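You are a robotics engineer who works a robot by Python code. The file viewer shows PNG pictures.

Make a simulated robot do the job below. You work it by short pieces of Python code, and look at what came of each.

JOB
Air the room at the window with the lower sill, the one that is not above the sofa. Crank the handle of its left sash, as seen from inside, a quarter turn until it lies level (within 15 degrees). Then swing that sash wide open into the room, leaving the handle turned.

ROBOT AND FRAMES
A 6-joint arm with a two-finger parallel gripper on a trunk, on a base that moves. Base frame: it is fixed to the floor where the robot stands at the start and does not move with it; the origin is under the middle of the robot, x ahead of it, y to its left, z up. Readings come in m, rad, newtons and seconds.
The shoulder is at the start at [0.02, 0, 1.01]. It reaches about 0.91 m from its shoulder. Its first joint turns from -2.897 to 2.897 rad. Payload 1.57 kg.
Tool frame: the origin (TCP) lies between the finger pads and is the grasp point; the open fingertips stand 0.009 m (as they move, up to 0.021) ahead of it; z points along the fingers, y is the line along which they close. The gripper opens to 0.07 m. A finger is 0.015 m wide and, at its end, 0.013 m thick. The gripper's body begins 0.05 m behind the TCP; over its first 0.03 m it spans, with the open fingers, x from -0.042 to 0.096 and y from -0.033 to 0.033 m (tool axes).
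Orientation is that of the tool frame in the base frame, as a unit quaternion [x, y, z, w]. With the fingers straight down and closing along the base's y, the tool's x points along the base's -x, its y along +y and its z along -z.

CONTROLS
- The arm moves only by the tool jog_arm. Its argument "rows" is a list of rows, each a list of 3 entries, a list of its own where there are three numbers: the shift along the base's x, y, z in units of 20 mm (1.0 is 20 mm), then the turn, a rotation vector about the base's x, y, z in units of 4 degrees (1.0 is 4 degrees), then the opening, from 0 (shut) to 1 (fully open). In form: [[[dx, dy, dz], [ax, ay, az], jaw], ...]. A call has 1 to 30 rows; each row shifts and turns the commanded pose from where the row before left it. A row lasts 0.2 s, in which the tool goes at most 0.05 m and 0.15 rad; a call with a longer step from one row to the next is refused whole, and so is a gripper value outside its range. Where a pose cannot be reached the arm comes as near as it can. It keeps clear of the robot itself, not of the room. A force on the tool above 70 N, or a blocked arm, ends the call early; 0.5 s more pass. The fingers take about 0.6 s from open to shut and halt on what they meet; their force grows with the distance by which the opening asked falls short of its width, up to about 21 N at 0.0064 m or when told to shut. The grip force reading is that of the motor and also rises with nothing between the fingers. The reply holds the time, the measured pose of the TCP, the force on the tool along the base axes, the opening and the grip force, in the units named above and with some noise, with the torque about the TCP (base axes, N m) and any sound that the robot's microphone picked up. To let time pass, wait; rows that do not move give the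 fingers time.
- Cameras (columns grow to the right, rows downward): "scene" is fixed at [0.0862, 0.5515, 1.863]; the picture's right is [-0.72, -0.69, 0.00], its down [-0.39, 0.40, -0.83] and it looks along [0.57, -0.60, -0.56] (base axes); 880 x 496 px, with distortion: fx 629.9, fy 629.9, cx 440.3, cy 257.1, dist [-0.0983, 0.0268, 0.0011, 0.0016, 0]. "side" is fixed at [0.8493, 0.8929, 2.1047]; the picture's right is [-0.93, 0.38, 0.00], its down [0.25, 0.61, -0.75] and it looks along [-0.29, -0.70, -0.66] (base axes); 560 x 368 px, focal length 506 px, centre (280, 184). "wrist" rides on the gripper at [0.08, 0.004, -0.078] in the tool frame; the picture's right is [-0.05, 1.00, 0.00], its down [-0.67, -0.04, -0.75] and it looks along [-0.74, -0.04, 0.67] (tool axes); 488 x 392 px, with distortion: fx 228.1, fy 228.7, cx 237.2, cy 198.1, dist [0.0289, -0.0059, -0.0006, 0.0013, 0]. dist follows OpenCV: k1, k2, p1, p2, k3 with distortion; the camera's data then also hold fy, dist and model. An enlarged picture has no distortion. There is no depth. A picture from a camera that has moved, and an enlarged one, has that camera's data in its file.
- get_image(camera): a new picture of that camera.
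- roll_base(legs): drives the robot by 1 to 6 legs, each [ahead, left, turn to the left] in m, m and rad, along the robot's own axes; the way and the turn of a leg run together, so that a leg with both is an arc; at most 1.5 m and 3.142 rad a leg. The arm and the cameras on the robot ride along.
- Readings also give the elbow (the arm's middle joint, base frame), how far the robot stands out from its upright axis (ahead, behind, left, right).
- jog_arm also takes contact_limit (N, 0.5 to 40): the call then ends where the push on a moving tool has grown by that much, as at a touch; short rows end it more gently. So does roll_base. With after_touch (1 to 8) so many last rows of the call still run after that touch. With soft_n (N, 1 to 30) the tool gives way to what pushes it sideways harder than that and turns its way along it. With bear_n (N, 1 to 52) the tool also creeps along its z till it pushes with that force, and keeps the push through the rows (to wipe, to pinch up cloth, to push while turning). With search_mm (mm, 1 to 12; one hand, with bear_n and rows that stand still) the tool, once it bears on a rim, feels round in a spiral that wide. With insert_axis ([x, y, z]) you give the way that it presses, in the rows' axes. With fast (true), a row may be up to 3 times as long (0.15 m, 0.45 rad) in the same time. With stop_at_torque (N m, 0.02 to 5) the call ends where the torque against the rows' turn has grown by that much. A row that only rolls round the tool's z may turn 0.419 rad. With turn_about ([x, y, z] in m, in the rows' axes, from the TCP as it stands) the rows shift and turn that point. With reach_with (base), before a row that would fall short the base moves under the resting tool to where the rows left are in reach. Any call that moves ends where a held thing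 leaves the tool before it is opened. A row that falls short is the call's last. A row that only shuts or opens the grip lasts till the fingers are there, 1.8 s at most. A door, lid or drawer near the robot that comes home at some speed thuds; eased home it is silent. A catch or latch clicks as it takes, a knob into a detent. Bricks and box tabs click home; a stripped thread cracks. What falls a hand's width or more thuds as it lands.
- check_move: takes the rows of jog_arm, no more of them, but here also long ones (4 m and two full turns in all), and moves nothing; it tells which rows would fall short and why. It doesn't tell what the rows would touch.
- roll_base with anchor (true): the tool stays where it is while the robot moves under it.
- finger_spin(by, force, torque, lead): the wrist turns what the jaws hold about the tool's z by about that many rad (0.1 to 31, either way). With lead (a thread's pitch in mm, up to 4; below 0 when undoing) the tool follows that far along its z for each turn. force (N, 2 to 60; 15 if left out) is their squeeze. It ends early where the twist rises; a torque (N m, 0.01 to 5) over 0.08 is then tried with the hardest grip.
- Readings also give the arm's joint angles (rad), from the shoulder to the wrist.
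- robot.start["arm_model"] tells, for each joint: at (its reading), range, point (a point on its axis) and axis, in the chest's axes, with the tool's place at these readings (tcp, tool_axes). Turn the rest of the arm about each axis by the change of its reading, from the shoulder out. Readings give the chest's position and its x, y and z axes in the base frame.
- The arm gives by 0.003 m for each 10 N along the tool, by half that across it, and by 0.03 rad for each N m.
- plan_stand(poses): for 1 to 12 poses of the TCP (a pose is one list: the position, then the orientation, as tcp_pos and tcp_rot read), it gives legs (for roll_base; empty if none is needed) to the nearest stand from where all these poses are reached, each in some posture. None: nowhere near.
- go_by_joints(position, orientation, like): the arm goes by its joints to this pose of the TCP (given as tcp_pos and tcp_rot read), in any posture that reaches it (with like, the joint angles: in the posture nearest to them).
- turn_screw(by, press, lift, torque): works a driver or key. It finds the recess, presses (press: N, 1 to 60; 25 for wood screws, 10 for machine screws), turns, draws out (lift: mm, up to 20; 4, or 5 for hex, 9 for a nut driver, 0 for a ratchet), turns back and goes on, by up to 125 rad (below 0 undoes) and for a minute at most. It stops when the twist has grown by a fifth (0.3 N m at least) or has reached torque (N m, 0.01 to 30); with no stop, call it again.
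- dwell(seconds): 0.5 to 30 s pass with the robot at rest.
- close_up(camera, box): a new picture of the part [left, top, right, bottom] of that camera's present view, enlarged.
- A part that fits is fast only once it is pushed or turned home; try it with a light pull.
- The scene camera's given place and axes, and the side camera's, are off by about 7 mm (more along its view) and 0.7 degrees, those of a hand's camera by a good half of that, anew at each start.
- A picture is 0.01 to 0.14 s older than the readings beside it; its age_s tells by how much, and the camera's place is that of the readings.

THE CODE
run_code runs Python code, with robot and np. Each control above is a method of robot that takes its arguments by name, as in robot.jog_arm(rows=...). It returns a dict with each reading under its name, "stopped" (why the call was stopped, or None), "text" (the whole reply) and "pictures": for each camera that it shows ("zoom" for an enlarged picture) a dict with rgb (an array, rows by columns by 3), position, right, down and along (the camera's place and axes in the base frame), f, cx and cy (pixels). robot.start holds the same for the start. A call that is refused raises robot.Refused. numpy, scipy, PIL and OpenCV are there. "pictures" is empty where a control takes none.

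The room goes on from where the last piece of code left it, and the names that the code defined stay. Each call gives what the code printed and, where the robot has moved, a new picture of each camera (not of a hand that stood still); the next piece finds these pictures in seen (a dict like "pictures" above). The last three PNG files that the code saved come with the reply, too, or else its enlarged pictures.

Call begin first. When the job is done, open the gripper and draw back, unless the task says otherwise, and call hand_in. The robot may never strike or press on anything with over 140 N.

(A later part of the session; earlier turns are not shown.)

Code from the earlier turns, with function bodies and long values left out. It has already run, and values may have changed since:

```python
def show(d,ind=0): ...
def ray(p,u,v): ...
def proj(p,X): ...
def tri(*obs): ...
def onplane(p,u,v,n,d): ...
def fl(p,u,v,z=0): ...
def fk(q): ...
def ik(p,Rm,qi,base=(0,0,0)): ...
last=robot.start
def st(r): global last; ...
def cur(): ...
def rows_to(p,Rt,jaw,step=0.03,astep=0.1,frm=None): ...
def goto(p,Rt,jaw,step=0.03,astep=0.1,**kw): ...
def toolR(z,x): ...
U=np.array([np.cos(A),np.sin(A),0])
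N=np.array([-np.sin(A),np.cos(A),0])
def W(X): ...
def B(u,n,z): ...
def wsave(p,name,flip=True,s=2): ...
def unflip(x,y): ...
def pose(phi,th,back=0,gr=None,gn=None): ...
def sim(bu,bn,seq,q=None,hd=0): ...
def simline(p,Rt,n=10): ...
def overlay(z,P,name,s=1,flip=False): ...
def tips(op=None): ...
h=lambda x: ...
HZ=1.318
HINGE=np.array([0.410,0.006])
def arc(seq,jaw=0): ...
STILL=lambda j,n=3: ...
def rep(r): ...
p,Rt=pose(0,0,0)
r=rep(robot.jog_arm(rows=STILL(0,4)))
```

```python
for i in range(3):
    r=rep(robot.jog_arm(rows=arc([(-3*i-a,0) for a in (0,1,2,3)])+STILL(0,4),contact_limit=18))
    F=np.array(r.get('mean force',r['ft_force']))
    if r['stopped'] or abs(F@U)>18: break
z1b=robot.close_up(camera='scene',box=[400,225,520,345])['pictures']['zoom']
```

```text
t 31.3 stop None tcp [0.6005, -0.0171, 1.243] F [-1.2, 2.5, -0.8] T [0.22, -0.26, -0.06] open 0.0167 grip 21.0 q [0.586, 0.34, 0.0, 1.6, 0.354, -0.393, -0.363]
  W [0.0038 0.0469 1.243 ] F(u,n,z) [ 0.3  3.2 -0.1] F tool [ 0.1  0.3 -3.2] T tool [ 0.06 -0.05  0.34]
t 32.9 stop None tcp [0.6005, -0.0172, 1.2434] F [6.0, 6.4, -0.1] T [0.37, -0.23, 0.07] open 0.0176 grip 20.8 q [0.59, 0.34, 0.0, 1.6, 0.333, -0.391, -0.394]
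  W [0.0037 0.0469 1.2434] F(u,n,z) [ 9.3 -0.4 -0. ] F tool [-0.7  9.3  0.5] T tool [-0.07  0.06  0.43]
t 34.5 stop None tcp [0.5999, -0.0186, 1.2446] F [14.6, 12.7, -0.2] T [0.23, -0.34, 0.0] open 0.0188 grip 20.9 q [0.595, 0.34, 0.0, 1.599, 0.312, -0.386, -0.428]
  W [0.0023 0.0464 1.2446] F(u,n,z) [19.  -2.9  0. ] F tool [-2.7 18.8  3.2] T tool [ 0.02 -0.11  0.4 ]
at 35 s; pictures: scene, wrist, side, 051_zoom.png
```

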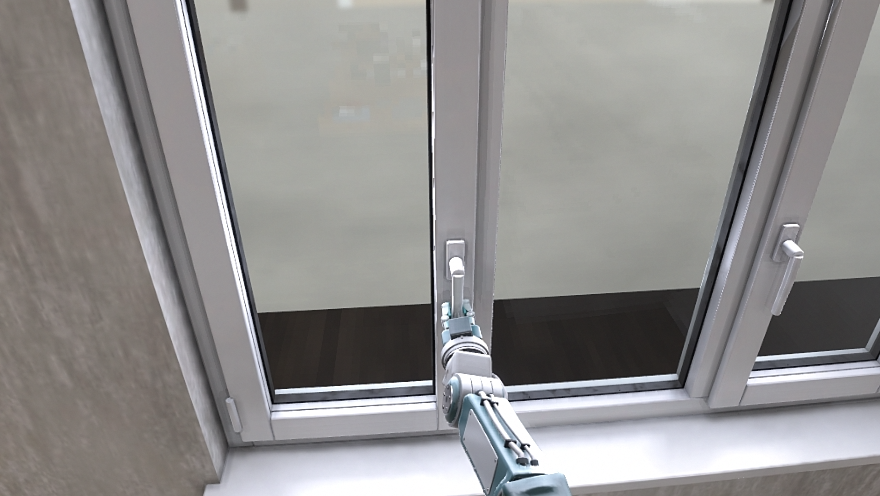

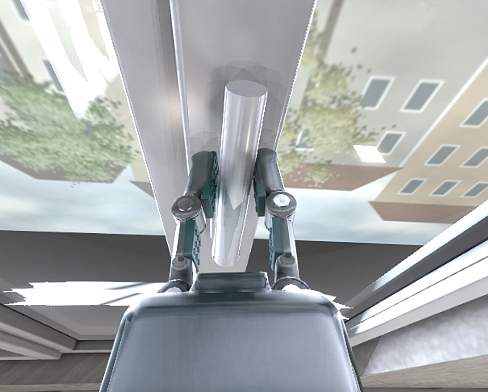

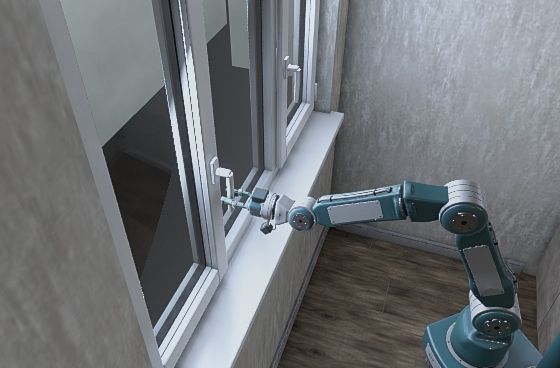

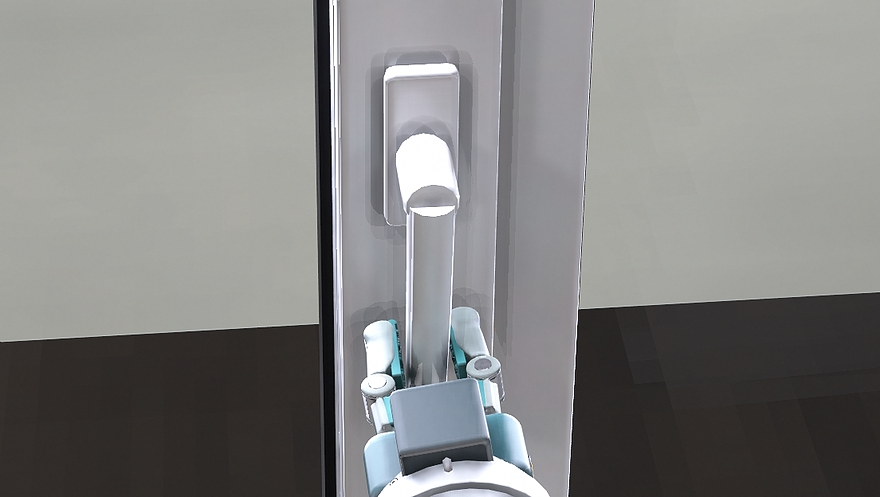

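```python
r=rep(robot.jog_arm(rows=arc([(a,0) for a in (-9,-7,-5,-3,-1.5)])+STILL(0,2)))
r=rep(robot.jog_arm(rows=STILL(0.6,4)))
GR=0.102
p,Rt=pose(np.radians(0.5),0)
r=goto(p,Rt,0.6,step=0.008)
r=goto(p,Rt,0.6,step=0.008)
r=rep(robot.jog_arm(rows=STILL(0.35,1)+STILL(0,5)))
z2b=robot.close_up(camera='side',box=[185,140,275,230])['pictures']['zoom']
```

```text
t 36.3 stop None tcp [0.6006, -0.0179, 1.2431] F [-2.6, 3.3, -0.6] T [0.24, -0.2, -0.04] open 0.0168 grip 20.7 q [0.585, 0.34, 0.0, 1.6, 0.365, -0.396, -0.354]
  W [0.0033 0.0463 1.2431] F(u,n,z) [0.6 1.2 0.2] F tool [-0.2  0.6 -1.2] T tool [0.04 0.01 0.31]
t 38.6 stop None tcp [0.602, -0.0178, 1.2438] F [0.0, 0.5, -0.3] T [0.0, -0.02, -0.01] open 0.042 grip 0.0 q [0.581, 0.339, 0.0, 1.6, 0.375, -0.394, -0.368]
  W [0.0043 0.0453 1.2438] F(u,n,z) [-0.   0.2 -0.1] F tool [ 0.1 -0.  -0.2] T tool [ 0.01 -0.01  0.01]
t 39.8 stop None tcp [0.598, -0.0207, 1.2149] F [0.2, -0.1, -0.8] T [0.03, -0.02, 0.0] open 0.042 grip 0.1 q [0.592, 0.36, 0.0, 1.651, 0.3, -0.457, -0.262]
t 40.4 stop None tcp [0.5988, -0.0203, 1.217] F [-0.3, 0.1, -0.4] T [-0.05, -0.02, -0.02] open 0.042 grip 0.1 q [0.59, 0.36, 0.0, 1.646, 0.307, -0.454, -0.267]
t 42.4 stop None tcp [0.6013, -0.018, 1.2173] F [4.5, 3.2, -1.0] T [0.03, -0.06, -0.09] open 0.0161 grip 20.6 q [0.588, 0.36, 0.0, 1.648, 0.286, -0.457, -0.25]
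  W [0.0037 0.0457 1.2173] F(u,n,z) [ 3.3 -0.4 -0.2] F tool [0.3 3.3 0.4] T tool [ 0.09 -0.03  0.06]
at 42 s; pictures: scene, wrist, side, 058_zoom.png
```

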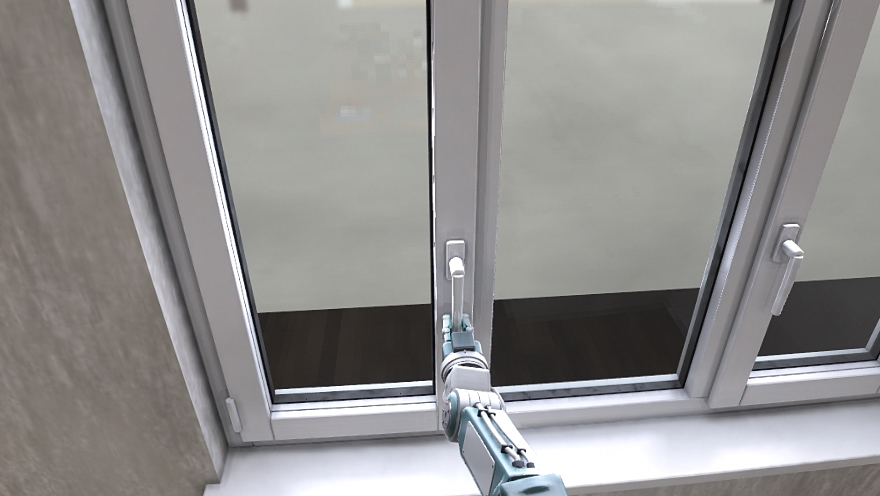

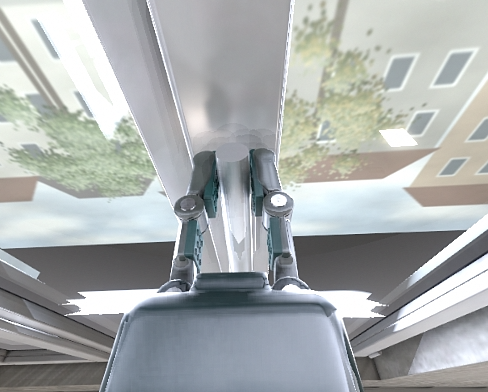

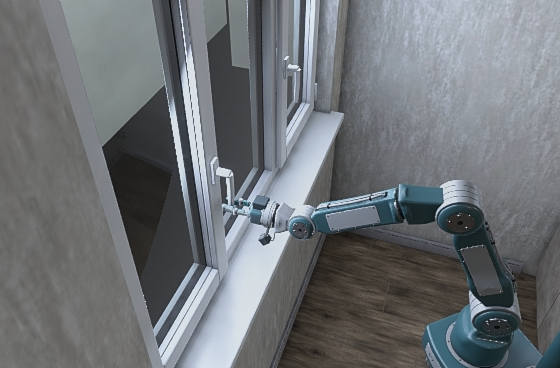

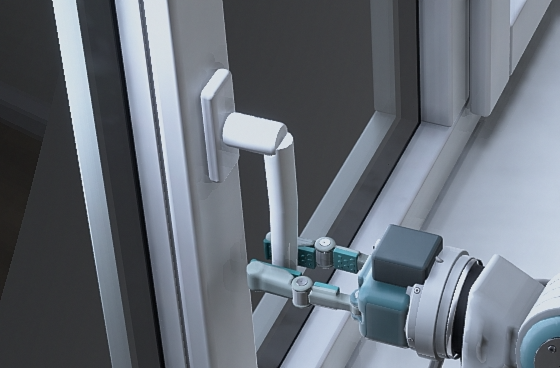

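```python
def hang():
    w=W(last['tcp_pos']); return round(float(np.degrees(np.arctan2(w[0]-0.003,HZ-w[2]))),1), round(float(np.hypot(w[0]-0.003,HZ-w[2])),4)
phi=0
for i in range(7):
    r=rep(robot.jog_arm(rows=arc([(phi+a,0) for a in (0,1,2,3)])+STILL(0,3)))
    phi+=3; print('   cmd',phi,'real',hang())
    F=np.array(r.get('mean force',r['ft_force']))
    if r['stopped'] or np.linalg.norm(F)>36: break
z1b=robot.close_up(camera='scene',box=[400,225,520,345])['pictures']['zoom']
```

```text
t 43.7 stop None tcp [0.6015, -0.0193, 1.2178] F [-4.0, -1.4, -0.5] T [-0.26, 0.32, -0.14] open 0.017 grip 20.0 q [0.583, 0.363, 0.0, 1.646, 0.314, -0.464, -0.234]
  W [0.0028 0.0447 1.2178] F(u,n,z) [-3.1  1.2 -0.1] F tool [-0.1 -3.1 -1.2] T tool [ 0.14  0.06 -0.41]
   cmd 3 real (-0.1, 0.1002)
t 45.0 stop None tcp [0.6016, -0.0193, 1.2182] F [-13.2, -8.8, 0.0] T [-0.29, 0.33, -0.08] open 0.0176 grip 20.4 q [0.578, 0.361, 0.0, 1.644, 0.339, -0.461, -0.206]
  W [0.0029 0.0446 1.2182] F(u,n,z) [-14.    4.3  -0.4] F tool [ -1.1 -14.   -4.2] T tool [ 0.08  0.05 -0.44]
   cmd 6 real (-0.1, 0.0998)
t 46.3 stop None tcp [0.6026, -0.0183, 1.2188] F [-17.3, -16.2, 0.4] T [-0.16, 0.21, -0.11] open 0.018 grip 21.0 q [0.569, 0.361, 0.0, 1.644, 0.367, -0.469, -0.178]
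  W [0.0043 0.0445 1.2188] F(u,n,z) [-24.    2.1   0.2] F tool [ -4.  -23.7  -1.9] T tool [ 0.12  0.03 -0.26]
   cmd 9 real (0.8, 0.0992)
t 47.8 stop None tcp [0.6068, -0.0117, 1.219] F [-15.0, -15.6, -0.3] T [-0.29, 0.23, -0.03] open 0.018 grip 20.5 q [0.559, 0.363, 0.0, 1.641, 0.38, -0.469, -0.14]
  W [0.012  0.0457 1.219 ] F(u,n,z) [-22.3   2.5  -1.5] F tool [ -3.1 -22.2  -2.4] T tool [ 0.02 -0.03 -0.37]
   cmd 12 real (5.2, 0.0994)
t 49.3 stop None tcp [0.6104, -0.0081, 1.218] F [-18.2, -16.9, -2.9] T [-0.22, 0.22, -0.09] open 0.018 grip 21.1 q [0.546, 0.365, 0.0, 1.635, 0.412, -0.471, -0.115]
  W [0.0171 0.0454 1.218 ] F(u,n,z) [-22.8   2.4  -1.5] F tool [ -4.4 -22.4  -2.3] T tool [ 0.09 -0.01 -0.31]
   cmd 15 real (8.0, 0.101)
t 50.6 stop None tcp [0.6143, -0.0047, 1.2189] F [-17.8, -15.4, -5.8] T [-0.2, 0.29, -0.06] open 0.018 grip 20.5 q [0.536, 0.367, 0.0, 1.63, 0.447, -0.468, -0.098]
  W [0.0222 0.0447 1.2189] F(u,n,z) [-23.4   2.9  -4.4] F tool [ -2.9 -23.6  -2.6] T tool [ 0.08  0.06 -0.34]
   cmd 18 real (11.0, 0.101)
t 51.9 stop None tcp [0.618, -0.0024, 1.2213] F [-16.4, -14.3, -4.0] T [-0.24, 0.19, -0.06] open 0.018 grip 21.1 q [0.529, 0.367, 0.0, 1.625, 0.457, -0.464, -0.051]
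  W [0.0264 0.0435 1.2213] F(u,n,z) [-23.    2.9  -5.4] F tool [ -3.1 -23.4  -2.8] T tool [ 0.05 -0.04 -0.31]
   cmd 21 real (13.6, 0.0995)
at 52 s; pictures: scene, wrist, side, 067_zoom.png
```

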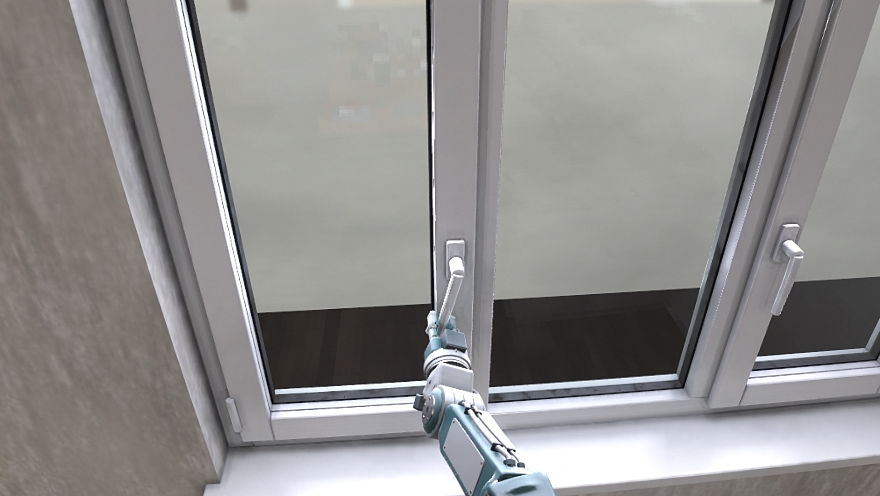

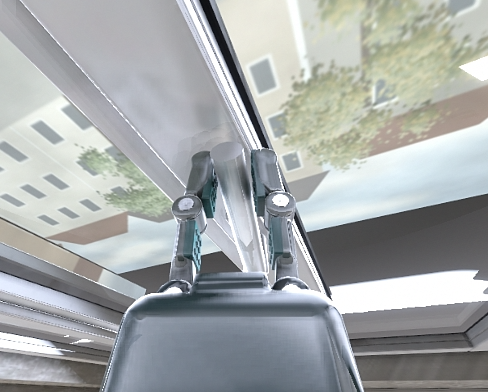

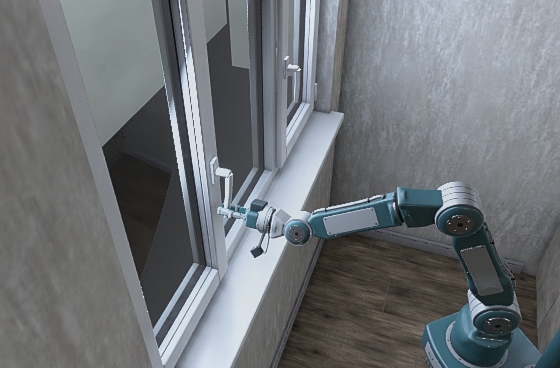

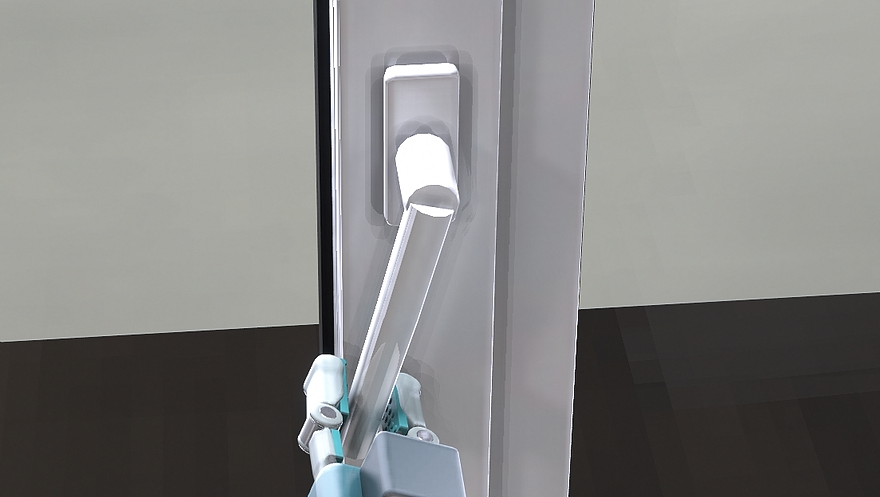

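```python
for i in range(10):
    r=rep(robot.jog_arm(rows=arc([(phi+a,0) for a in (0,1.5,3,4.5,6)])+STILL(0,3)))
    phi+=6; print('   cmd',phi,'real',hang())
    F=np.array(r.get('mean force',r['ft_force']))
    if r['stopped'] or np.linalg.norm(F)>38 or r['opening']<0.012 or hang()[0]>76: break
z1b=robot.close_up(camera='scene',box=[370,215,500,345])['pictures']['zoom']
```

```text
t 53.4 stop None tcp [0.6232, 0.0066, 1.2244] F [-16.8, -14.2, -6.3] T [-0.19, 0.25, -0.07] open 0.018 grip 20.8 q [0.508, 0.368, 0.0, 1.609, 0.515, -0.459, 0.002]
  W [0.0366 0.0455 1.2244] F(u,n,z) [-22.1   4.3  -7.6] F tool [ -3.2 -23.2  -4.1] T tool [ 0.09  0.02 -0.31]
   cmd 27 real (19.7, 0.0994)
t 54.9 stop None tcp [0.6298, 0.0146, 1.2288] F [-17.4, -13.0, -11.3] T [-0.2, 0.21, -0.06] open 0.018 grip 21.0 q [0.49, 0.37, 0.0, 1.593, 0.572, -0.456, 0.047]
  W [0.047  0.0458 1.2288] F(u,n,z) [-21.3   4.4 -10.1] F tool [ -3.1 -23.5  -4.2] T tool [ 0.06 -0.01 -0.29]
   cmd 33 real (26.2, 0.0994)
t 56.4 stop None tcp [0.6351, 0.0208, 1.2342] F [-16.5, -11.2, -12.5] T [-0.19, 0.36, -0.09] open 0.018 grip 20.6 q [0.471, 0.374, 0.0, 1.576, 0.635, -0.452, 0.094]
  W [0.0551 0.0459 1.2342] F(u,n,z) [-20.    5.6 -12.2] F tool [ -3.2 -23.3  -5.2] T tool [ 0.16  0.05 -0.38]
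   cmd 39 real (31.9, 0.0987)
t 57.9 stop None tcp [0.6413, 0.028, 1.2395] F [-19.6, -9.7, -13.7] T [-0.15, 0.32, -0.1] open 0.018 grip 20.8 q [0.457, 0.374, 0.0, 1.555, 0.684, -0.44, 0.145]
  W [0.0646 0.046  1.2395] F(u,n,z) [-19.7   8.4 -13.4] F tool [ -4.3 -23.5  -8.1] T tool [ 0.17  0.03 -0.32]
   cmd 45 real (38.1, 0.0998)
t 59.4 stop None tcp [0.6459, 0.0343, 1.2473] F [-18.8, -7.9, -15.9] T [-0.1, 0.33, -0.05] open 0.018 grip 20.5 q [0.445, 0.374, 0.0, 1.536, 0.73, -0.435, 0.202]
  W [0.0724 0.0467 1.2473] F(u,n,z) [-17.9   7.8 -16.1] F tool [ -3.7 -23.9  -7.5] T tool [ 0.17  0.07 -0.29]
   cmd 51 real (44.5, 0.0991)
t 60.9 stop None tcp [0.6515, 0.0389, 1.2549] F [-17.3, -5.5, -18.0] T [-0.13, 0.29, -0.07] open 0.018 grip 20.8 q [0.433, 0.375, 0.0, 1.508, 0.799, -0.419, 0.243]
  W [0.0795 0.0456 1.2549] F(u,n,z) [-16.1   9.2 -17.5] F tool [ -3.9 -23.5  -8.9] T tool [ 0.15  0.01 -0.29]
   cmd 57 real (50.5, 0.0992)
t 62.4 stop None tcp [0.655, 0.0424, 1.2624] F [-16.8, -5.1, -19.1] T [-0.1, 0.36, 0.0] open 0.018 grip 20.7 q [0.421, 0.375, 0.0, 1.485, 0.853, -0.412, 0.288]
  W [0.0845 0.0452 1.2624] F(u,n,z) [-14.6   9.2 -18.8] F tool [ -4.4 -23.6  -8.8] T tool [ 0.18  0.09 -0.31]
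   cmd 63 real (55.7, 0.0986)
t 63.9 stop None tcp [0.6596, 0.0478, 1.2719] F [-14.6, -3.2, -20.2] T [-0.12, 0.39, 0.03] open 0.018 grip 20.9 q [0.414, 0.374, 0.0, 1.461, 0.915, -0.4, 0.328]
  W [0.0916 0.0454 1.2719] F(u,n,z) [-12.3   9.3 -20.3] F tool [ -4.1 -23.5  -8.9] T tool [ 0.19  0.1  -0.35]
   cmd 69 real (62.5, 0.0999)
t 65.4 stop None tcp [0.6618, 0.0506, 1.2818] F [-13.6, -0.7, -22.3] T [-0.13, 0.27, 0.05] open 0.018 grip 20.9 q [0.407, 0.374, 0.0, 1.433, 0.986, -0.387, 0.361]
  W [0.0951 0.0455 1.2818] F(u,n,z) [ -9.8   9.7 -21.9] F tool [ -3.8 -23.8  -9.3] T tool [ 0.1   0.07 -0.28]
   cmd 75 real (68.6, 0.099)
t 66.9 stop None tcp [0.6638, 0.0525, 1.2916] F [-12.1, 0.8, -22.6] T [-0.14, 0.33, 0.03] open 0.0177 grip 20.8 q [0.4, 0.374, 0.0, 1.403, 1.065, -0.377, 0.382]
  W [0.0979 0.0453 1.2916] F(u,n,z) [ -7.7   9.3 -22.5] F tool [ -4.  -23.6  -8.9] T tool [ 0.15  0.05 -0.32]
   cmd 81 real (74.5, 0.0985)
at 67 s; pictures: scene, wrist, side, 079_zoom.png
```

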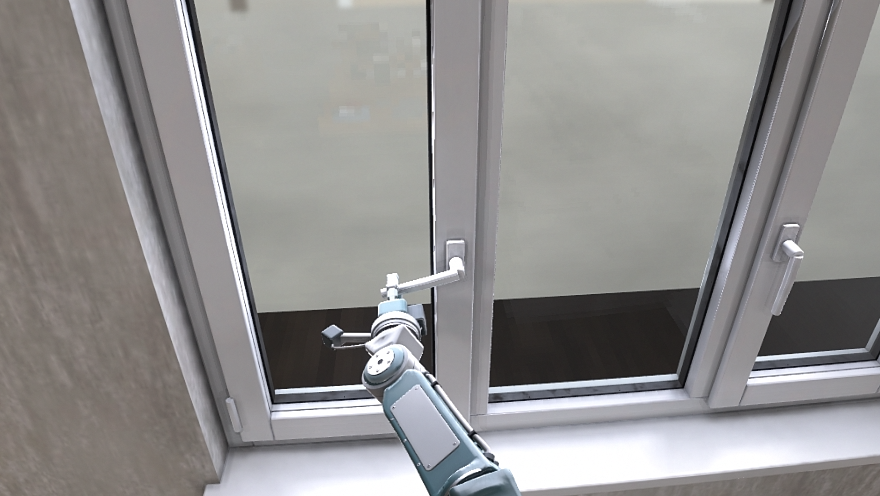

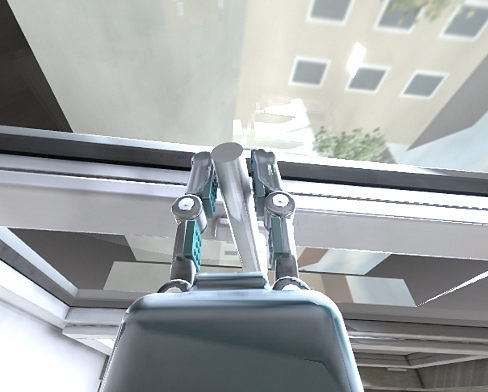

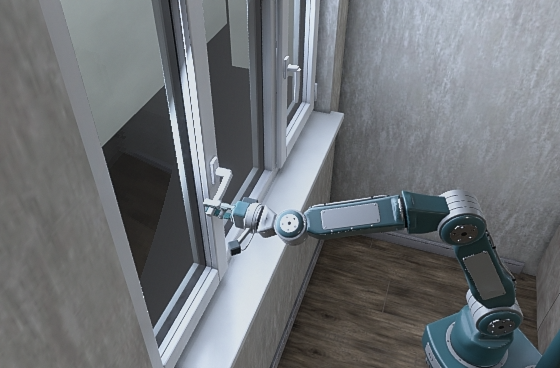

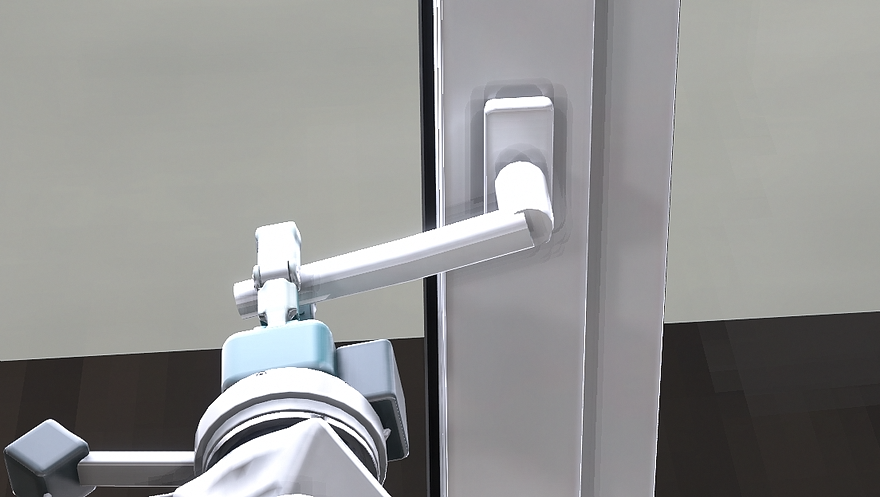

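```python
for i in range(8):
    d=3 if hang()[0]<86 else 1.5
    r=rep(robot.jog_arm(rows=arc([(phi+a,0) for a in (0,d/2,d)])+STILL(0,3)))
    phi+=d; print('   cmd',phi,'real',hang())
    F=np.array(r.get('mean force',r['ft_force']))
    if r['stopped'] or np.linalg.norm(F)>34 or r['opening']<0.012 or hang()[0]>89: break
z1b=robot.close_up(camera='scene',box=[370,215,500,345])['pictures']['zoom']
```

```text
t 68.0 stop None tcp [0.6661, 0.054, 1.2986] F [-11.1, 1.8, -23.6] T [-0.16, 0.32, 0.03] open 0.0177 grip 21.1 q [0.398, 0.374, 0.0, 1.389, 1.098, -0.37, 0.4]
  W [0.1005 0.0446 1.2986] F(u,n,z) [ -5.8   8.6 -23.3] F tool [ -3.3 -24.   -8.2] T tool [ 0.13  0.04 -0.33]
   cmd 84 real (78.7, 0.0994)
t 69.1 stop None tcp [0.6653, 0.0541, 1.3029] F [-9.3, 1.9, -23.9] T [-0.19, 0.35, 0.04] open 0.0177 grip 21.1 q [0.398, 0.372, 0.0, 1.377, 1.124, -0.363, 0.424]
  W [0.1001 0.0452 1.3029] F(u,n,z) [ -4.5   8.3 -23.3] F tool [ -3.2 -23.6  -7.9] T tool [ 0.13  0.04 -0.37]
   cmd 87 real (81.2, 0.0982)
t 70.2 stop None tcp [0.6665, 0.0556, 1.3073] F [-8.1, 2.3, -23.8] T [-0.15, 0.3, 0.05] open 0.0177 grip 21.4 q [0.398, 0.372, 0.0, 1.365, 1.147, -0.356, 0.449]
  W [0.102  0.0453 1.3073] F(u,n,z) [ -4.    8.3 -23.6] F tool [ -3.9 -23.8  -7.9] T tool [ 0.13  0.05 -0.31]
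   cmd 90 real (83.8, 0.0996)
t 71.3 stop None tcp [0.6666, 0.0561, 1.3122] F [-7.2, 3.0, -23.2] T [-0.11, 0.3, 0.02] open 0.0177 grip 21.1 q [0.398, 0.37, 0.0, 1.349, 1.189, -0.353, 0.457]
  W [0.1024 0.0456 1.3122] F(u,n,z) [ -2.1   8.3 -24.1] F tool [ -3.3 -24.1  -8. ] T tool [ 0.15  0.01 -0.28]
   cmd 93 real (86.7, 0.0996)
t 72.4 stop None tcp [0.6671, 0.0555, 1.3159] F [-5.5, 3.9, -22.6] T [-0.13, 0.39, 0.11] open 0.0177 grip 20.3 q [0.398, 0.37, 0.0, 1.342, 1.213, -0.349, 0.459]
  W [0.1023 0.0448 1.3159] F(u,n,z) [ -1.2   7.1 -23.2] F tool [ -2.9 -23.2  -6.7] T tool [ 0.21  0.09 -0.36]
   cmd 94.5 real (88.8, 0.0993)
t 73.5 stop None tcp [0.6669, 0.0548, 1.3181] F [-7.6, 4.7, -31.4] T [-0.16, 0.36, 0.05] open 0.0177 grip 21.1 q [0.4, 0.368, 0.0, 1.333, 1.246, -0.339, 0.452]
  W [0.1017 0.0445 1.3181] F(u,n,z) [ -1.8   9.7 -29.8] F tool [ -4.8 -29.7  -9.2] T tool [ 0.17  0.03 -0.36]
   cmd 96.0 real (90.1, 0.0987)
at 74 s; pictures: scene, wrist, side, 087_zoom.png
```

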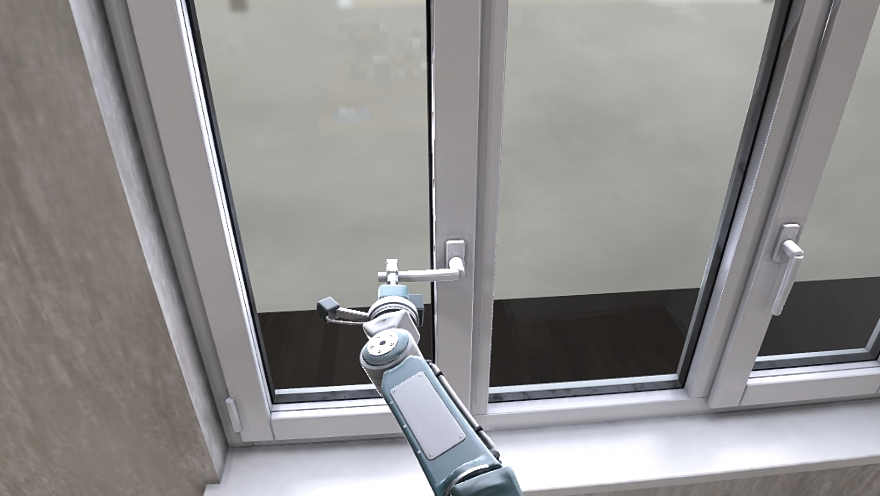

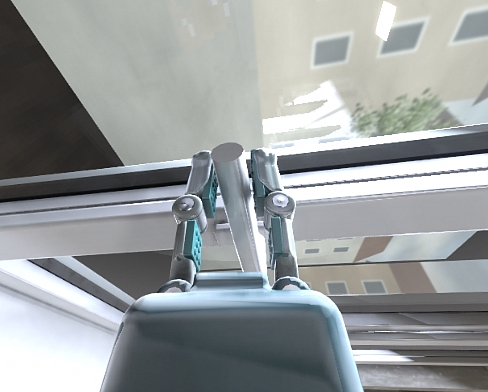

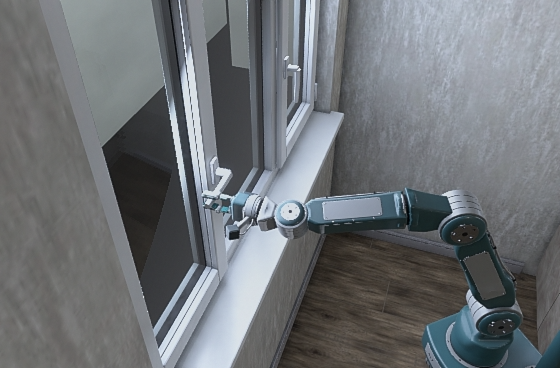

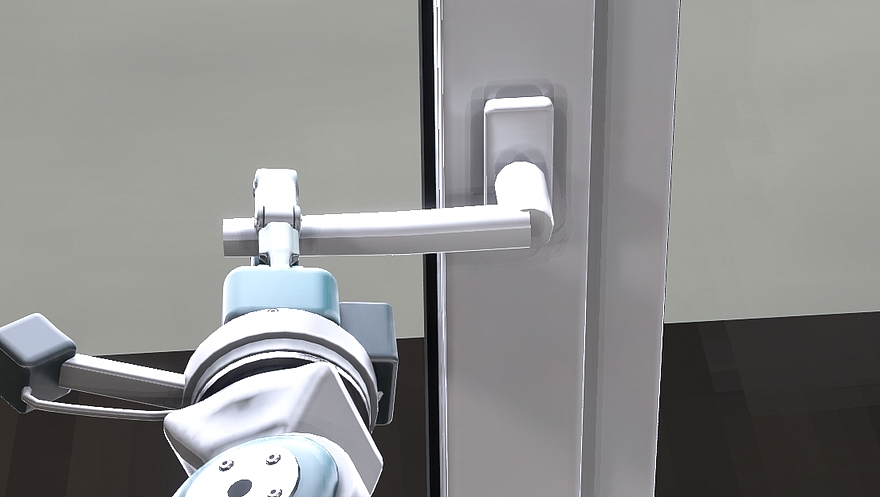

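```python
r=rep(robot.jog_arm(rows=arc([(a,0) for a in (96,94,92,90)])+STILL(0,3)))
r=rep(robot.jog_arm(rows=STILL(0.6,4)))
GR=0.045; GN=0.046
p,Rt=pose(np.pi/2,0)
r=goto(p,Rt,0.6,step=0.008,contact_limit=8)
r=goto(p,Rt,0.6,step=0.008)
r=rep(robot.jog_arm(rows=STILL(0.35,1)+STILL(0,5)))
z2b=robot.close_up(camera='side',box=[185,140,275,230])['pictures']['zoom']
z1b=robot.close_up(camera='scene',box=[370,215,500,345])['pictures']['zoom']
```

```text
t 74.8 stop None tcp [0.6675, 0.0564, 1.318] F [-2.0, 2.7, -8.6] T [0.0, 0.07, -0.05] open 0.0167 grip 20.5 q [0.396, 0.374, 0.0, 1.339, 1.182, -0.354, 0.422]
  W [0.1033 0.0451 1.318 ] F(u,n,z) [ 1.1  4.3 -8.6] F tool [ 1.1 -8.6 -4.3] T tool [ 0.05 -0.05 -0.05]
t 76.4 stop None tcp [0.6674, 0.0562, 1.3181] F [-0.1, 1.8, 0.1] T [-0.01, 0.0, 0.01] open 0.0419 grip 0.1 q [0.396, 0.375, 0.0, 1.335, 1.203, -0.353, 0.4]
  W [0.103  0.045  1.3181] F(u,n,z) [-0.1  0.4 -1.4] F tool [-0.1 -1.4 -0.4] T tool [-0.01  0.01 -0.01]
t 79.2 stop None tcp [0.6288, 0.0119, 1.3186] F [0.1, 0.1, 1.2] T [0.0, -0.03, 0.03] open 0.0419 grip 0.2 q [0.506, 0.326, 0.0, 1.408, 0.915, -0.276, 0.684]
t 79.7 stop None tcp [0.6278, 0.0134, 1.3185] F [0.4, 0.1, -0.3] T [-0.02, -0.06, 0.0] open 0.0419 grip 0.1 q [0.504, 0.325, 0.0, 1.412, 0.918, -0.278, 0.67]
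t 81.8 stop None tcp [0.6271, 0.0139, 1.3169] F [-0.6, 1.8, -0.9] T [-0.03, 0.07, -0.12] open 0.0164 grip 20.9 q [0.504, 0.321, 0.0, 1.415, 0.922, -0.276, 0.667]
  W [0.0447 0.0474 1.3169] F(u,n,z) [ 0.1  1.1 -0.1] F tool [ 0.1 -0.1 -1.1] T tool [ 0.03 -0.12 -0.07]
at 82 s; pictures: scene, wrist, side, 094_zoom.png, 095_zoom.png
```

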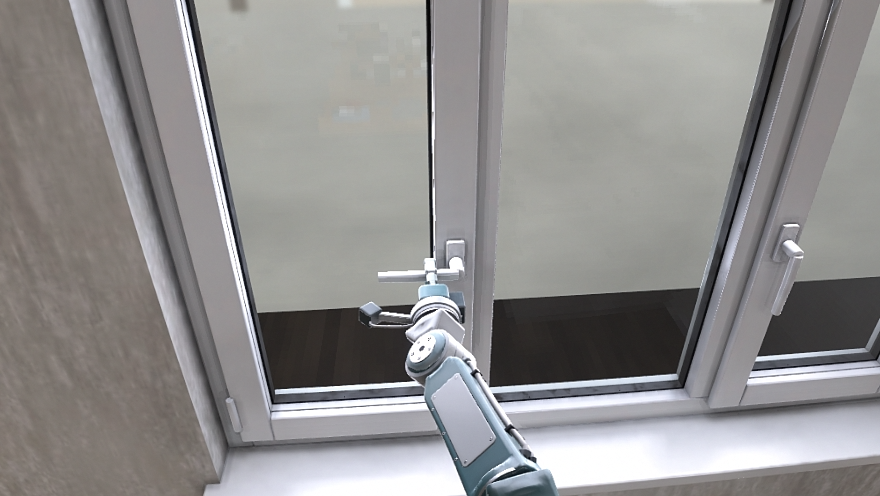

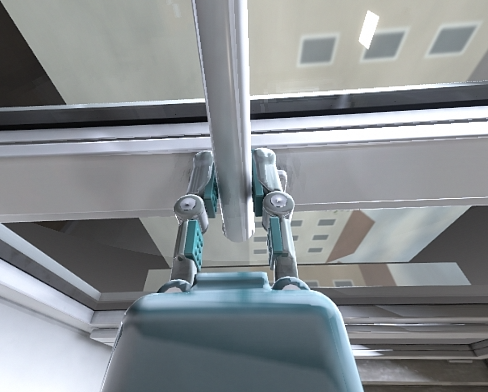

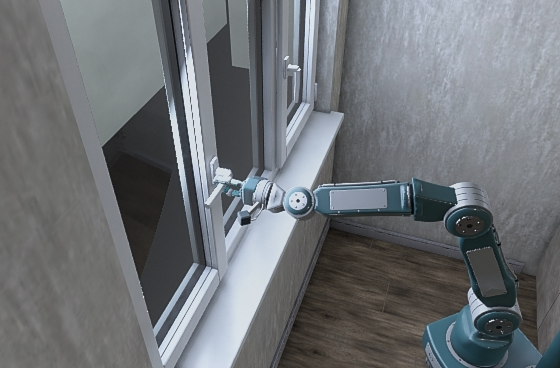

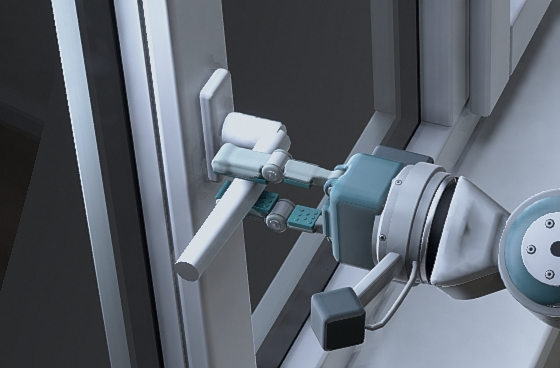

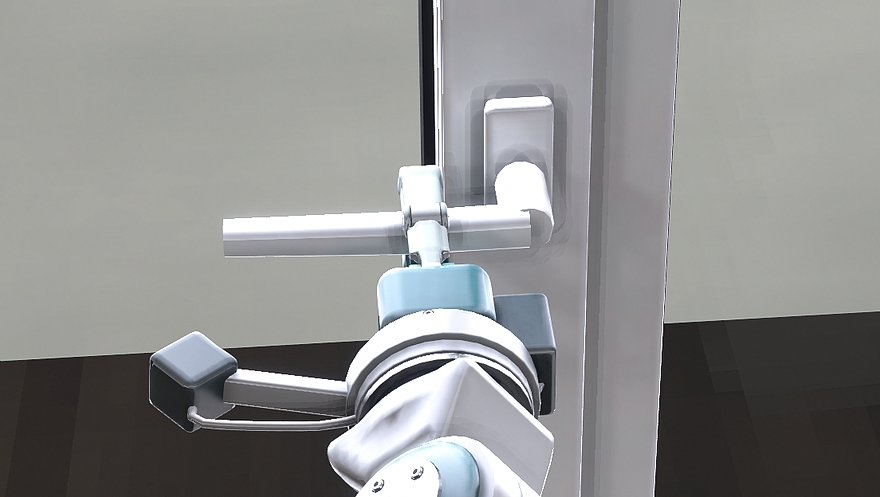

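```python
th=0
def sang():
    w=W(last['tcp_pos'])[:2]-HINGE; w0=np.array([GR,GN])-HINGE
    return round(float(np.degrees(np.arctan2(w[1],-w[0])-np.arctan2(w0[1],-w0[0]))),1), round(float(np.linalg.norm(w)-np.linalg.norm(w0)),4)
for i in range(6):
    d=0.6
    r=rep(robot.jog_arm(rows=arc([(90,th+a) for a in (0,d/2,d)])+STILL(0,3)))
    th+=d; print('   cmd',th,'real',sang())
    F=np.array(r.get('mean force',r['ft_force']))
    if r['stopped'] or np.linalg.norm(F)>32 or r['opening']<0.013: break
z2b=robot.close_up(camera='side',box=[185,140,275,230])['pictures']['zoom']
```

```text
t 82.8 stop None tcp [0.6244, 0.0148, 1.3182] F [-0.6, -0.7, 0.6] T [0.04, 0.01, -0.09] open 0.0164 grip 20.7 q [0.497, 0.314, 0.0, 1.424, 0.962, -0.29, 0.628]
  W [0.0436 0.05   1.3182] F(u,n,z) [-1.6 -0.9 -0. ] F tool [-1.6 -0.   0.9] T tool [ 0.03 -0.09  0.02]
   cmd 0.6 real (0.6, 0.0019)
t 83.9 stop None tcp [0.6222, 0.0183, 1.3176] F [-1.9, -1.3, -0.4] T [-0.02, -0.09, 0.05] open 0.0164 grip 20.9 q [0.49, 0.305, 0.0, 1.438, 0.972, -0.309, 0.62]
  W [0.0447 0.054  1.3176] F(u,n,z) [-1.8 -0.3 -0.5] F tool [-1.8 -0.5  0.3] T tool [-0.08  0.05  0.05]
   cmd 1.2 real (1.2, 0.0012)
t 85.0 stop None tcp [0.6186, 0.0209, 1.3188] F [-0.3, -1.6, -0.5] T [0.02, -0.02, -0.11] open 0.0164 grip 20.4 q [0.483, 0.295, 0.0, 1.452, 1.007, -0.326, 0.586]
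  W [0.0443 0.0584 1.3188] F(u,n,z) [-1.1 -1.3 -0.5] F tool [-1.  -0.5  1.4] T tool [-0.   -0.11  0.03]
   cmd 1.7999999999999998 real (1.9, 0.0022)
t 86.1 stop None tcp [0.6164, 0.0248, 1.3179] F [0.6, -1.8, 0.4] T [0.06, 0.01, -0.12] open 0.0164 grip 20.9 q [0.476, 0.286, 0.0, 1.464, 1.03, -0.344, 0.567]
  W [0.0458 0.0626 1.3179] F(u,n,z) [-1.  -1.   0.2] F tool [-0.9  0.2  1. ] T tool [ 0.05 -0.12  0.04]
   cmd 2.4 real (2.6, 0.0014)
t 87.2 stop None tcp [0.6149, 0.0261, 1.3178] F [-1.0, -2.7, 0.2] T [0.0, -0.09, -0.05] open 0.0164 grip 20.7 q [0.469, 0.281, 0.0, 1.477, 1.033, -0.361, 0.565]
  W [0.0458 0.0646 1.3178] F(u,n,z) [-2.5 -0.2  0.1] F tool [-2.4  0.1  0.4] T tool [-0.06 -0.05  0.06]
   cmd 3.0 real (2.9, 0.0017)
t 88.3 stop None tcp [0.6127, 0.0301, 1.3177] F [-1.2, -1.2, -0.1] T [-0.03, -0.08, -0.02] open 0.0164 grip 21.6 q [0.463, 0.272, 0.0, 1.487, 1.056, -0.379, 0.545]
  W [0.0473 0.0689 1.3177] F(u,n,z) [-2.3 -0.4 -0.2] F tool [-2.3 -0.2  0.6] T tool [-0.08 -0.02  0.04]
   cmd 3.6 real (3.6, 0.0009)
at 88 s; pictures: scene, wrist, side, 103_zoom.png
```

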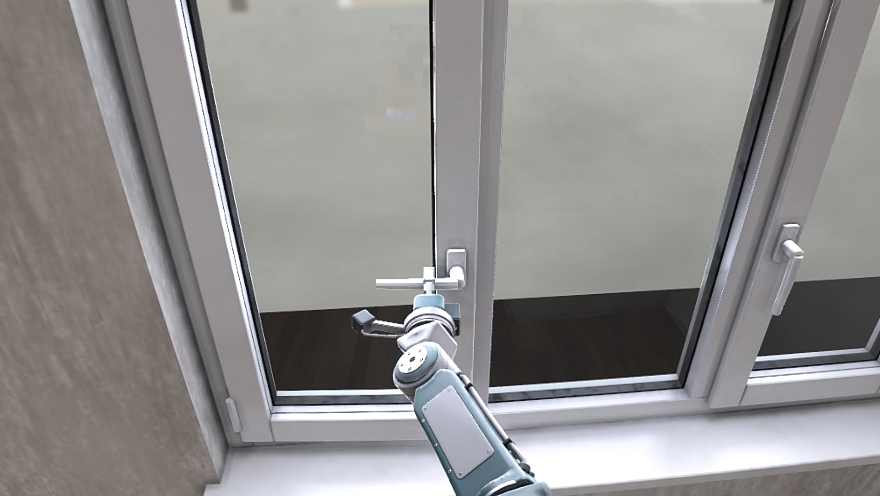

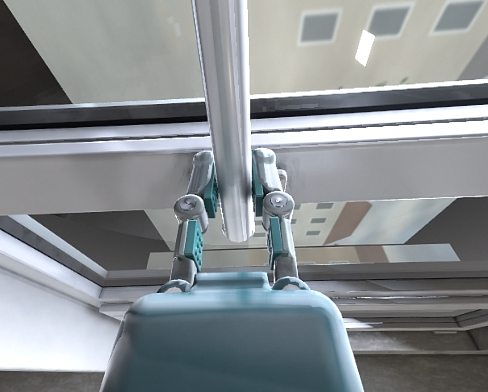

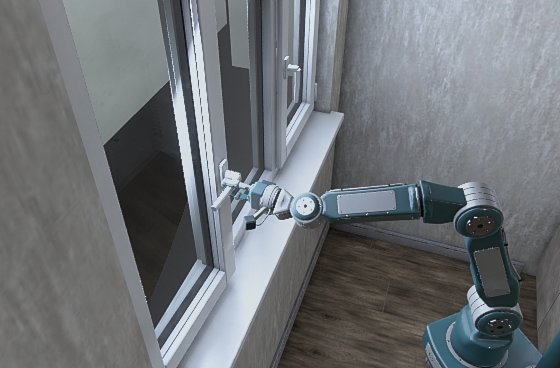

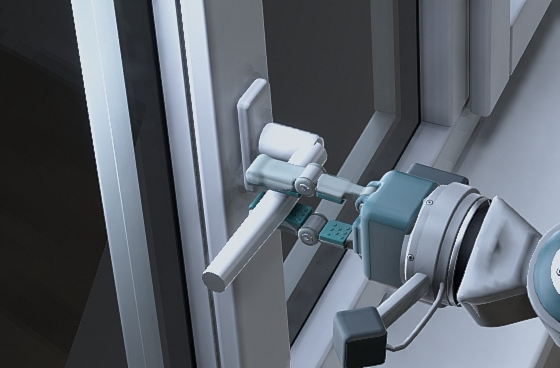

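```python
def swing(to,d=6,lim=14):
    global th
    while th<to-1e-6:
        dd=min(d,to-th); n=max(1,int(np.ceil(dd/1.2)))
        rows=arc([(90,th+a) for a in np.linspace(0,dd,n+1)])
        r=rep(robot.jog_arm(rows=rows+STILL(0,3)))
        th+=dd; print('   cmd',round(th,1),'real',sang())
        F=np.array(r.get('mean force',r['ft_force']))
        if r['stopped'] or np.linalg.norm(F)>lim or r['opening']<0.013 or 'short' in r['text']: print(r['text']); break
print(robot.check_move(rows=arc([(90,a) for a in np.linspace(th,46,20)]))['text'])
swing(46)
```

```text
every row is in reach
t 90.5 stop None tcp [0.5896, 0.0619, 1.3193] F [-1.5, 0.4, -2.2] T [0.02, 0.07, -0.03] open 0.0164 grip 20.7 q [0.386, 0.199, 0.0, 1.583, 1.201, -0.545, 0.422]
  W [0.056  0.1072 1.3193] F(u,n,z) [ 0.9 -0.  -0.1] F tool [ 0.9 -0.1 -0.1] T tool [ 0.06 -0.03 -0.04]
   cmd 9.6 real (9.7, 0.001)
t 92.2 stop None tcp [0.5693, 0.0949, 1.3173] F [1.3, 1.4, -3.3] T [0.01, -0.02, -0.12] open 0.0164 grip 20.5 q [0.293, 0.15, 0.0, 1.644, 1.312, -0.735, 0.34]
  W [0.0674 0.1443 1.3173] F(u,n,z) [ 2.1 -0.4 -3. ] F tool [ 2.2 -3.  -0.2] T tool [-0.   -0.12  0.02]
   cmd 15.6 real (15.7, 0.0023)
t 93.9 stop None tcp [0.5559, 0.1288, 1.3186] F [2.4, 1.6, -4.8] T [-0.04, -0.05, 0.05] open 0.0164 grip 21.5 q [0.195, 0.126, 0.0, 1.674, 1.398, -0.929, 0.286]
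  W [0.084  0.1767 1.3186] F(u,n,z) [ 2.9 -1.2 -5.3] F tool [ 3.2 -5.3  0. ] T tool [-0.06  0.05  0.03]
   cmd 21.6 real (21.4, 0.0008)
t 95.6 stop None tcp [0.5442, 0.1679, 1.3186] F [2.0, 1.0, -6.3] T [-0.01, -0.04, -0.08] open 0.0164 grip 21.0 q [0.093, 0.124, 0.0, 1.676, 1.461, -1.124, 0.253]
  W [0.1056 0.2113 1.3186] F(u,n,z) [ 3.  -1.5 -6.2] F tool [ 3.3 -6.2 -0.1] T tool [-0.02 -0.08  0.03]
   cmd 27.6 real (27.7, -0.0001)
t 97.3 stop None tcp [0.5362, 0.2058, 1.3177] F [5.4, 1.1, -4.0] T [-0.01, -0.07, -0.02] open 0.0164 grip 20.6 q [-0.007, 0.154, 0.0, 1.642, 1.511, -1.328, 0.234]
  W [0.1288 0.2423 1.3177] F(u,n,z) [ 3.4 -3.1 -4.9] F tool [ 4.5 -4.9  0.7] T tool [-0.03 -0.02  0.07]
   cmd 33.6 real (33.8, 0.0001)
t 99.0 stop None tcp [0.5318, 0.243, 1.3174] F [5.8, -0.5, -5.9] T [-0.09, -0.01, 0.01] open 0.0164 grip 21.4 q [-0.098, 0.201, 0.0, 1.581, 1.555, -1.513, 0.215]
  W [0.1539 0.2702 1.3174] F(u,n,z) [ 4.  -5.  -5.3] F tool [ 6.2 -5.4  1.3] T tool [-0.09  0.01 -0.  ]
   cmd 39.6 real (39.6, 0.0008)
t 100.7 stop None tcp [0.533, 0.282, 1.3186] F [7.0, -0.2, -4.6] T [0.04, -0.11, 0.05] open 0.0164 grip 20.8 q [-0.175, 0.274, 0.0, 1.482, 1.592, -1.695, 0.185]
  W [0.184  0.295  1.3186] F(u,n,z) [ 5.3 -5.8 -5. ] F tool [ 7.9 -4.9  0.3] T tool [0.03 0.05 0.11]
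   cmd 45.6 real (45.7, -0.0003)
t 101.6 stop None tcp [0.5337, 0.284, 1.3179] F [8.0, -1.3, -3.8] T [-0.05, -0.03, 0.08] open 0.0164 grip 21.0 q [-0.18, 0.279, 0.0, 1.475, 1.595, -1.705, 0.183]
  W [0.1859 0.2958 1.3179] F(u,n,z) [ 4.7 -7.1 -4.2] F tool [ 8.3 -4.1  1.5] T tool [-0.05  0.08  0.03]
   cmd 46.0 real (46.0, -0.0008)
at 102 s; pictures: scene, wrist, side
```

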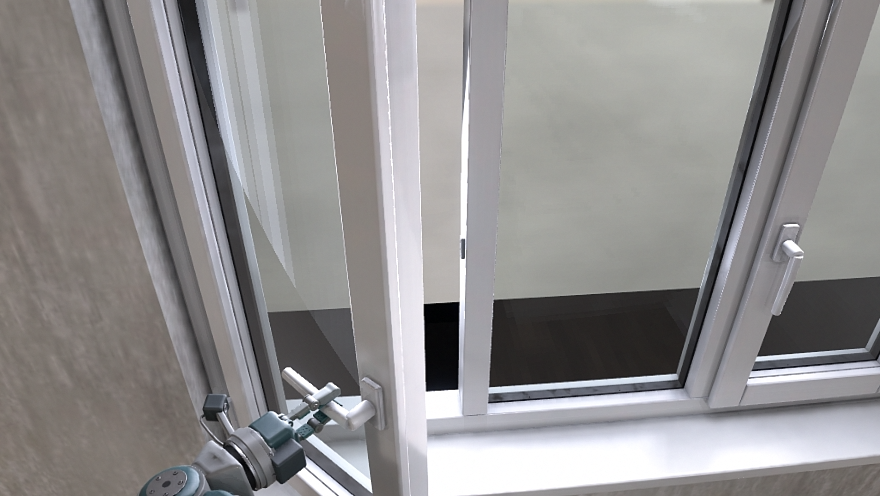

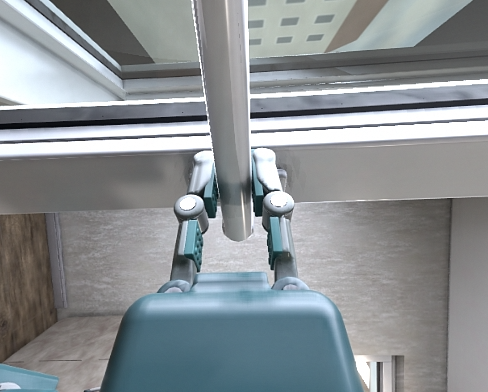

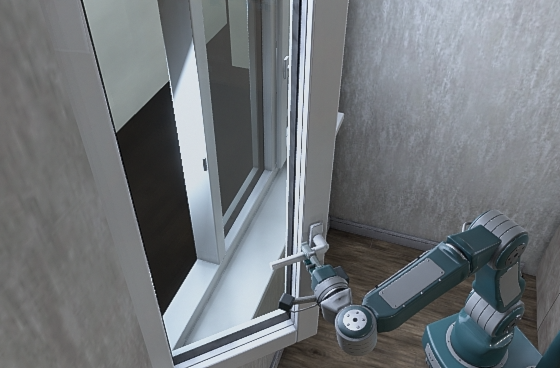

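```python
print(W(last['chest position']),last['robot x, y, heading'])
w0=W(last['chest position'])
for tgt in [(0.45,0.87),(0.55,0.87)]:
    q=np.array(last['joint angles']); print(tgt)
    for s in np.linspace(0,1,7)[1:]:
        q=sim(w0[0]+s*(tgt[0]-w0[0]),w0[1]+s*(tgt[1]-w0[1]),[(90,46,0)],q)
    sim(*tgt,[(90,t,0) for t in (55,65,75,85,92)]+[(90,92,0.04),(90,92,0.08)],q)
```

```text
[-0.0787  0.7511  1.0092] [0.0139, 0.3856, 0.005]
(0.45, 0.87)
(90, 46, 0) [-0.03  0.14  1.66  1.56 -1.55  0.23] 0.0 elbow [0.08 0.69 1.36] wrist [0.32 0.43 1.32]
(90, 46, 0) [ 0.17  0.04  1.79  1.52 -1.36  0.26] 0.0 elbow [0.14 0.73 1.37] wrist [0.32 0.43 1.32]
(90, 46, 0) [ 0.39 -0.02  1.85  1.45 -1.15  0.28] 0.0 elbow [0.21 0.77 1.37] wrist [0.32 0.43 1.32]
(90, 46, 0) [ 0.62 -0.02  1.84  1.37 -0.93  0.32] 0.0 elbow [0.29 0.78 1.37] wrist [0.32 0.43 1.32]
(90, 46, 0) [ 0.84  0.04  1.78  1.27 -0.72  0.39] 0.0 elbow [0.37 0.78 1.37] wrist [0.32 0.43 1.32]
(90, 46, 0) [ 1.04  0.15  1.65  1.17 -0.54  0.46] 0.0 elbow [0.43 0.77 1.36] wrist [0.32 0.43 1.32]
(90, 55, 0) [ 0.89  0.08  1.73  1.33 -0.82  0.34] 0.0 elbow [0.45 0.79 1.37] wrist [0.39 0.44 1.32]
(90, 65, 0) [ 0.71  0.07  1.74  1.46 -1.16  0.27] 0.0 elbow [0.46 0.79 1.37] wrist [0.47 0.43 1.32]
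(90, 75, 0) [ 0.55  0.13  1.67  1.55 -1.49  0.23] 0.0 elbow [0.48 0.77 1.36] wrist [0.54 0.42 1.32]
(90, 85, 0) [ 0.41  0.26  1.51  1.61 -1.79  0.2 ] 0.0 elbow [0.5  0.73 1.35] wrist [0.61 0.39 1.32]
(90, 92, 0) [ 0.35  0.38  1.34  1.63 -1.97  0.16] 0.0 elbow [0.52 0.7  1.33] wrist [0.65 0.36 1.32]
(90, 92, 0.04) [ 0.28  0.41  1.29  1.63 -2.01  0.14] 0.0075 elbow [0.54 0.69 1.33] wrist [0.69 0.37 1.32]
(90, 92, 0.08) [ 0.22  0.44  1.25  1.63 -2.01  0.13] 0.0214 elbow [0.55 0.69 1.32] wrist [0.73 0.38 1.32]
(0.55, 0.87)
(90, 46, 0) [ 0.    0.11  1.7   1.56 -1.52  0.24] 0.0 elbow [0.09 0.7  1.37] wrist [0.32 0.43 1.32]
(90, 46, 0) [ 0.24 -0.01  1.84  1.49 -1.29  0.27] 0.0 elbow [0.16 0.74 1.37] wrist [0.32 0.43 1.32]
(90, 46, 0) [ 0.52 -0.05  1.88  1.41 -1.03  0.31] 0.0 elbow [0.25 0.78 1.37] wrist [0.32 0.43 1.32]
(90, 46, 0) [ 0.8  -0.02  1.85  1.29 -0.76  0.38] 0.0 elbow [0.35 0.78 1.37] wrist [0.32 0.43 1.32]
(90, 46, 0) [ 1.04  0.09  1.72  1.14 -0.54  0.49] 0.0 elbow [0.43 0.77 1.37] wrist [0.32 0.43 1.32]
(90, 46, 0) [ 1.23  0.26  1.51  1.   -0.35  0.6 ] 0.0 elbow [0.5  0.74 1.35] wrist [0.32 0.43 1.32]
(90, 55, 0) [ 1.11  0.16  1.64  1.23 -0.61  0.4 ] 0.0 elbow [0.53 0.77 1.36] wrist [0.39 0.44 1.32]
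(90, 65, 0) [ 0.95  0.1   1.71  1.39 -0.93  0.3 ] 0.0 elbow [0.54 0.78 1.37] wrist [0.47 0.43 1.32]
(90, 75, 0) [ 0.77  0.12  1.69  1.49 -1.27  0.25] 0.0 elbow [0.56 0.77 1.36] wrist [0.54 0.42 1.32]
(90, 85, 0) [ 0.62  0.2   1.58  1.57 -1.58  0.21] 0.0 elbow [0.57 0.75 1.36] wrist [0.61 0.39 1.32]
(90, 92, 0) [ 0.54  0.3   1.46  1.61 -1.79  0.19] 0.0 elbow [0.59 0.72 1.34] wrist [0.65 0.36 1.32]
(90, 92, 0.04) [ 0.46  0.33  1.41  1.62 -1.86  0.18] 0.0 elbow [0.6  0.71 1.34] wrist [0.69 0.36 1.32]
(90, 92, 0.08) [ 0.39  0.36  1.36  1.63 -1.94  0.16] 0.0 elbow [0.62 0.7  1.33] wrist [0.73 0.36 1.32]
at 102 s; pictures: none, as the robot has not moved
```

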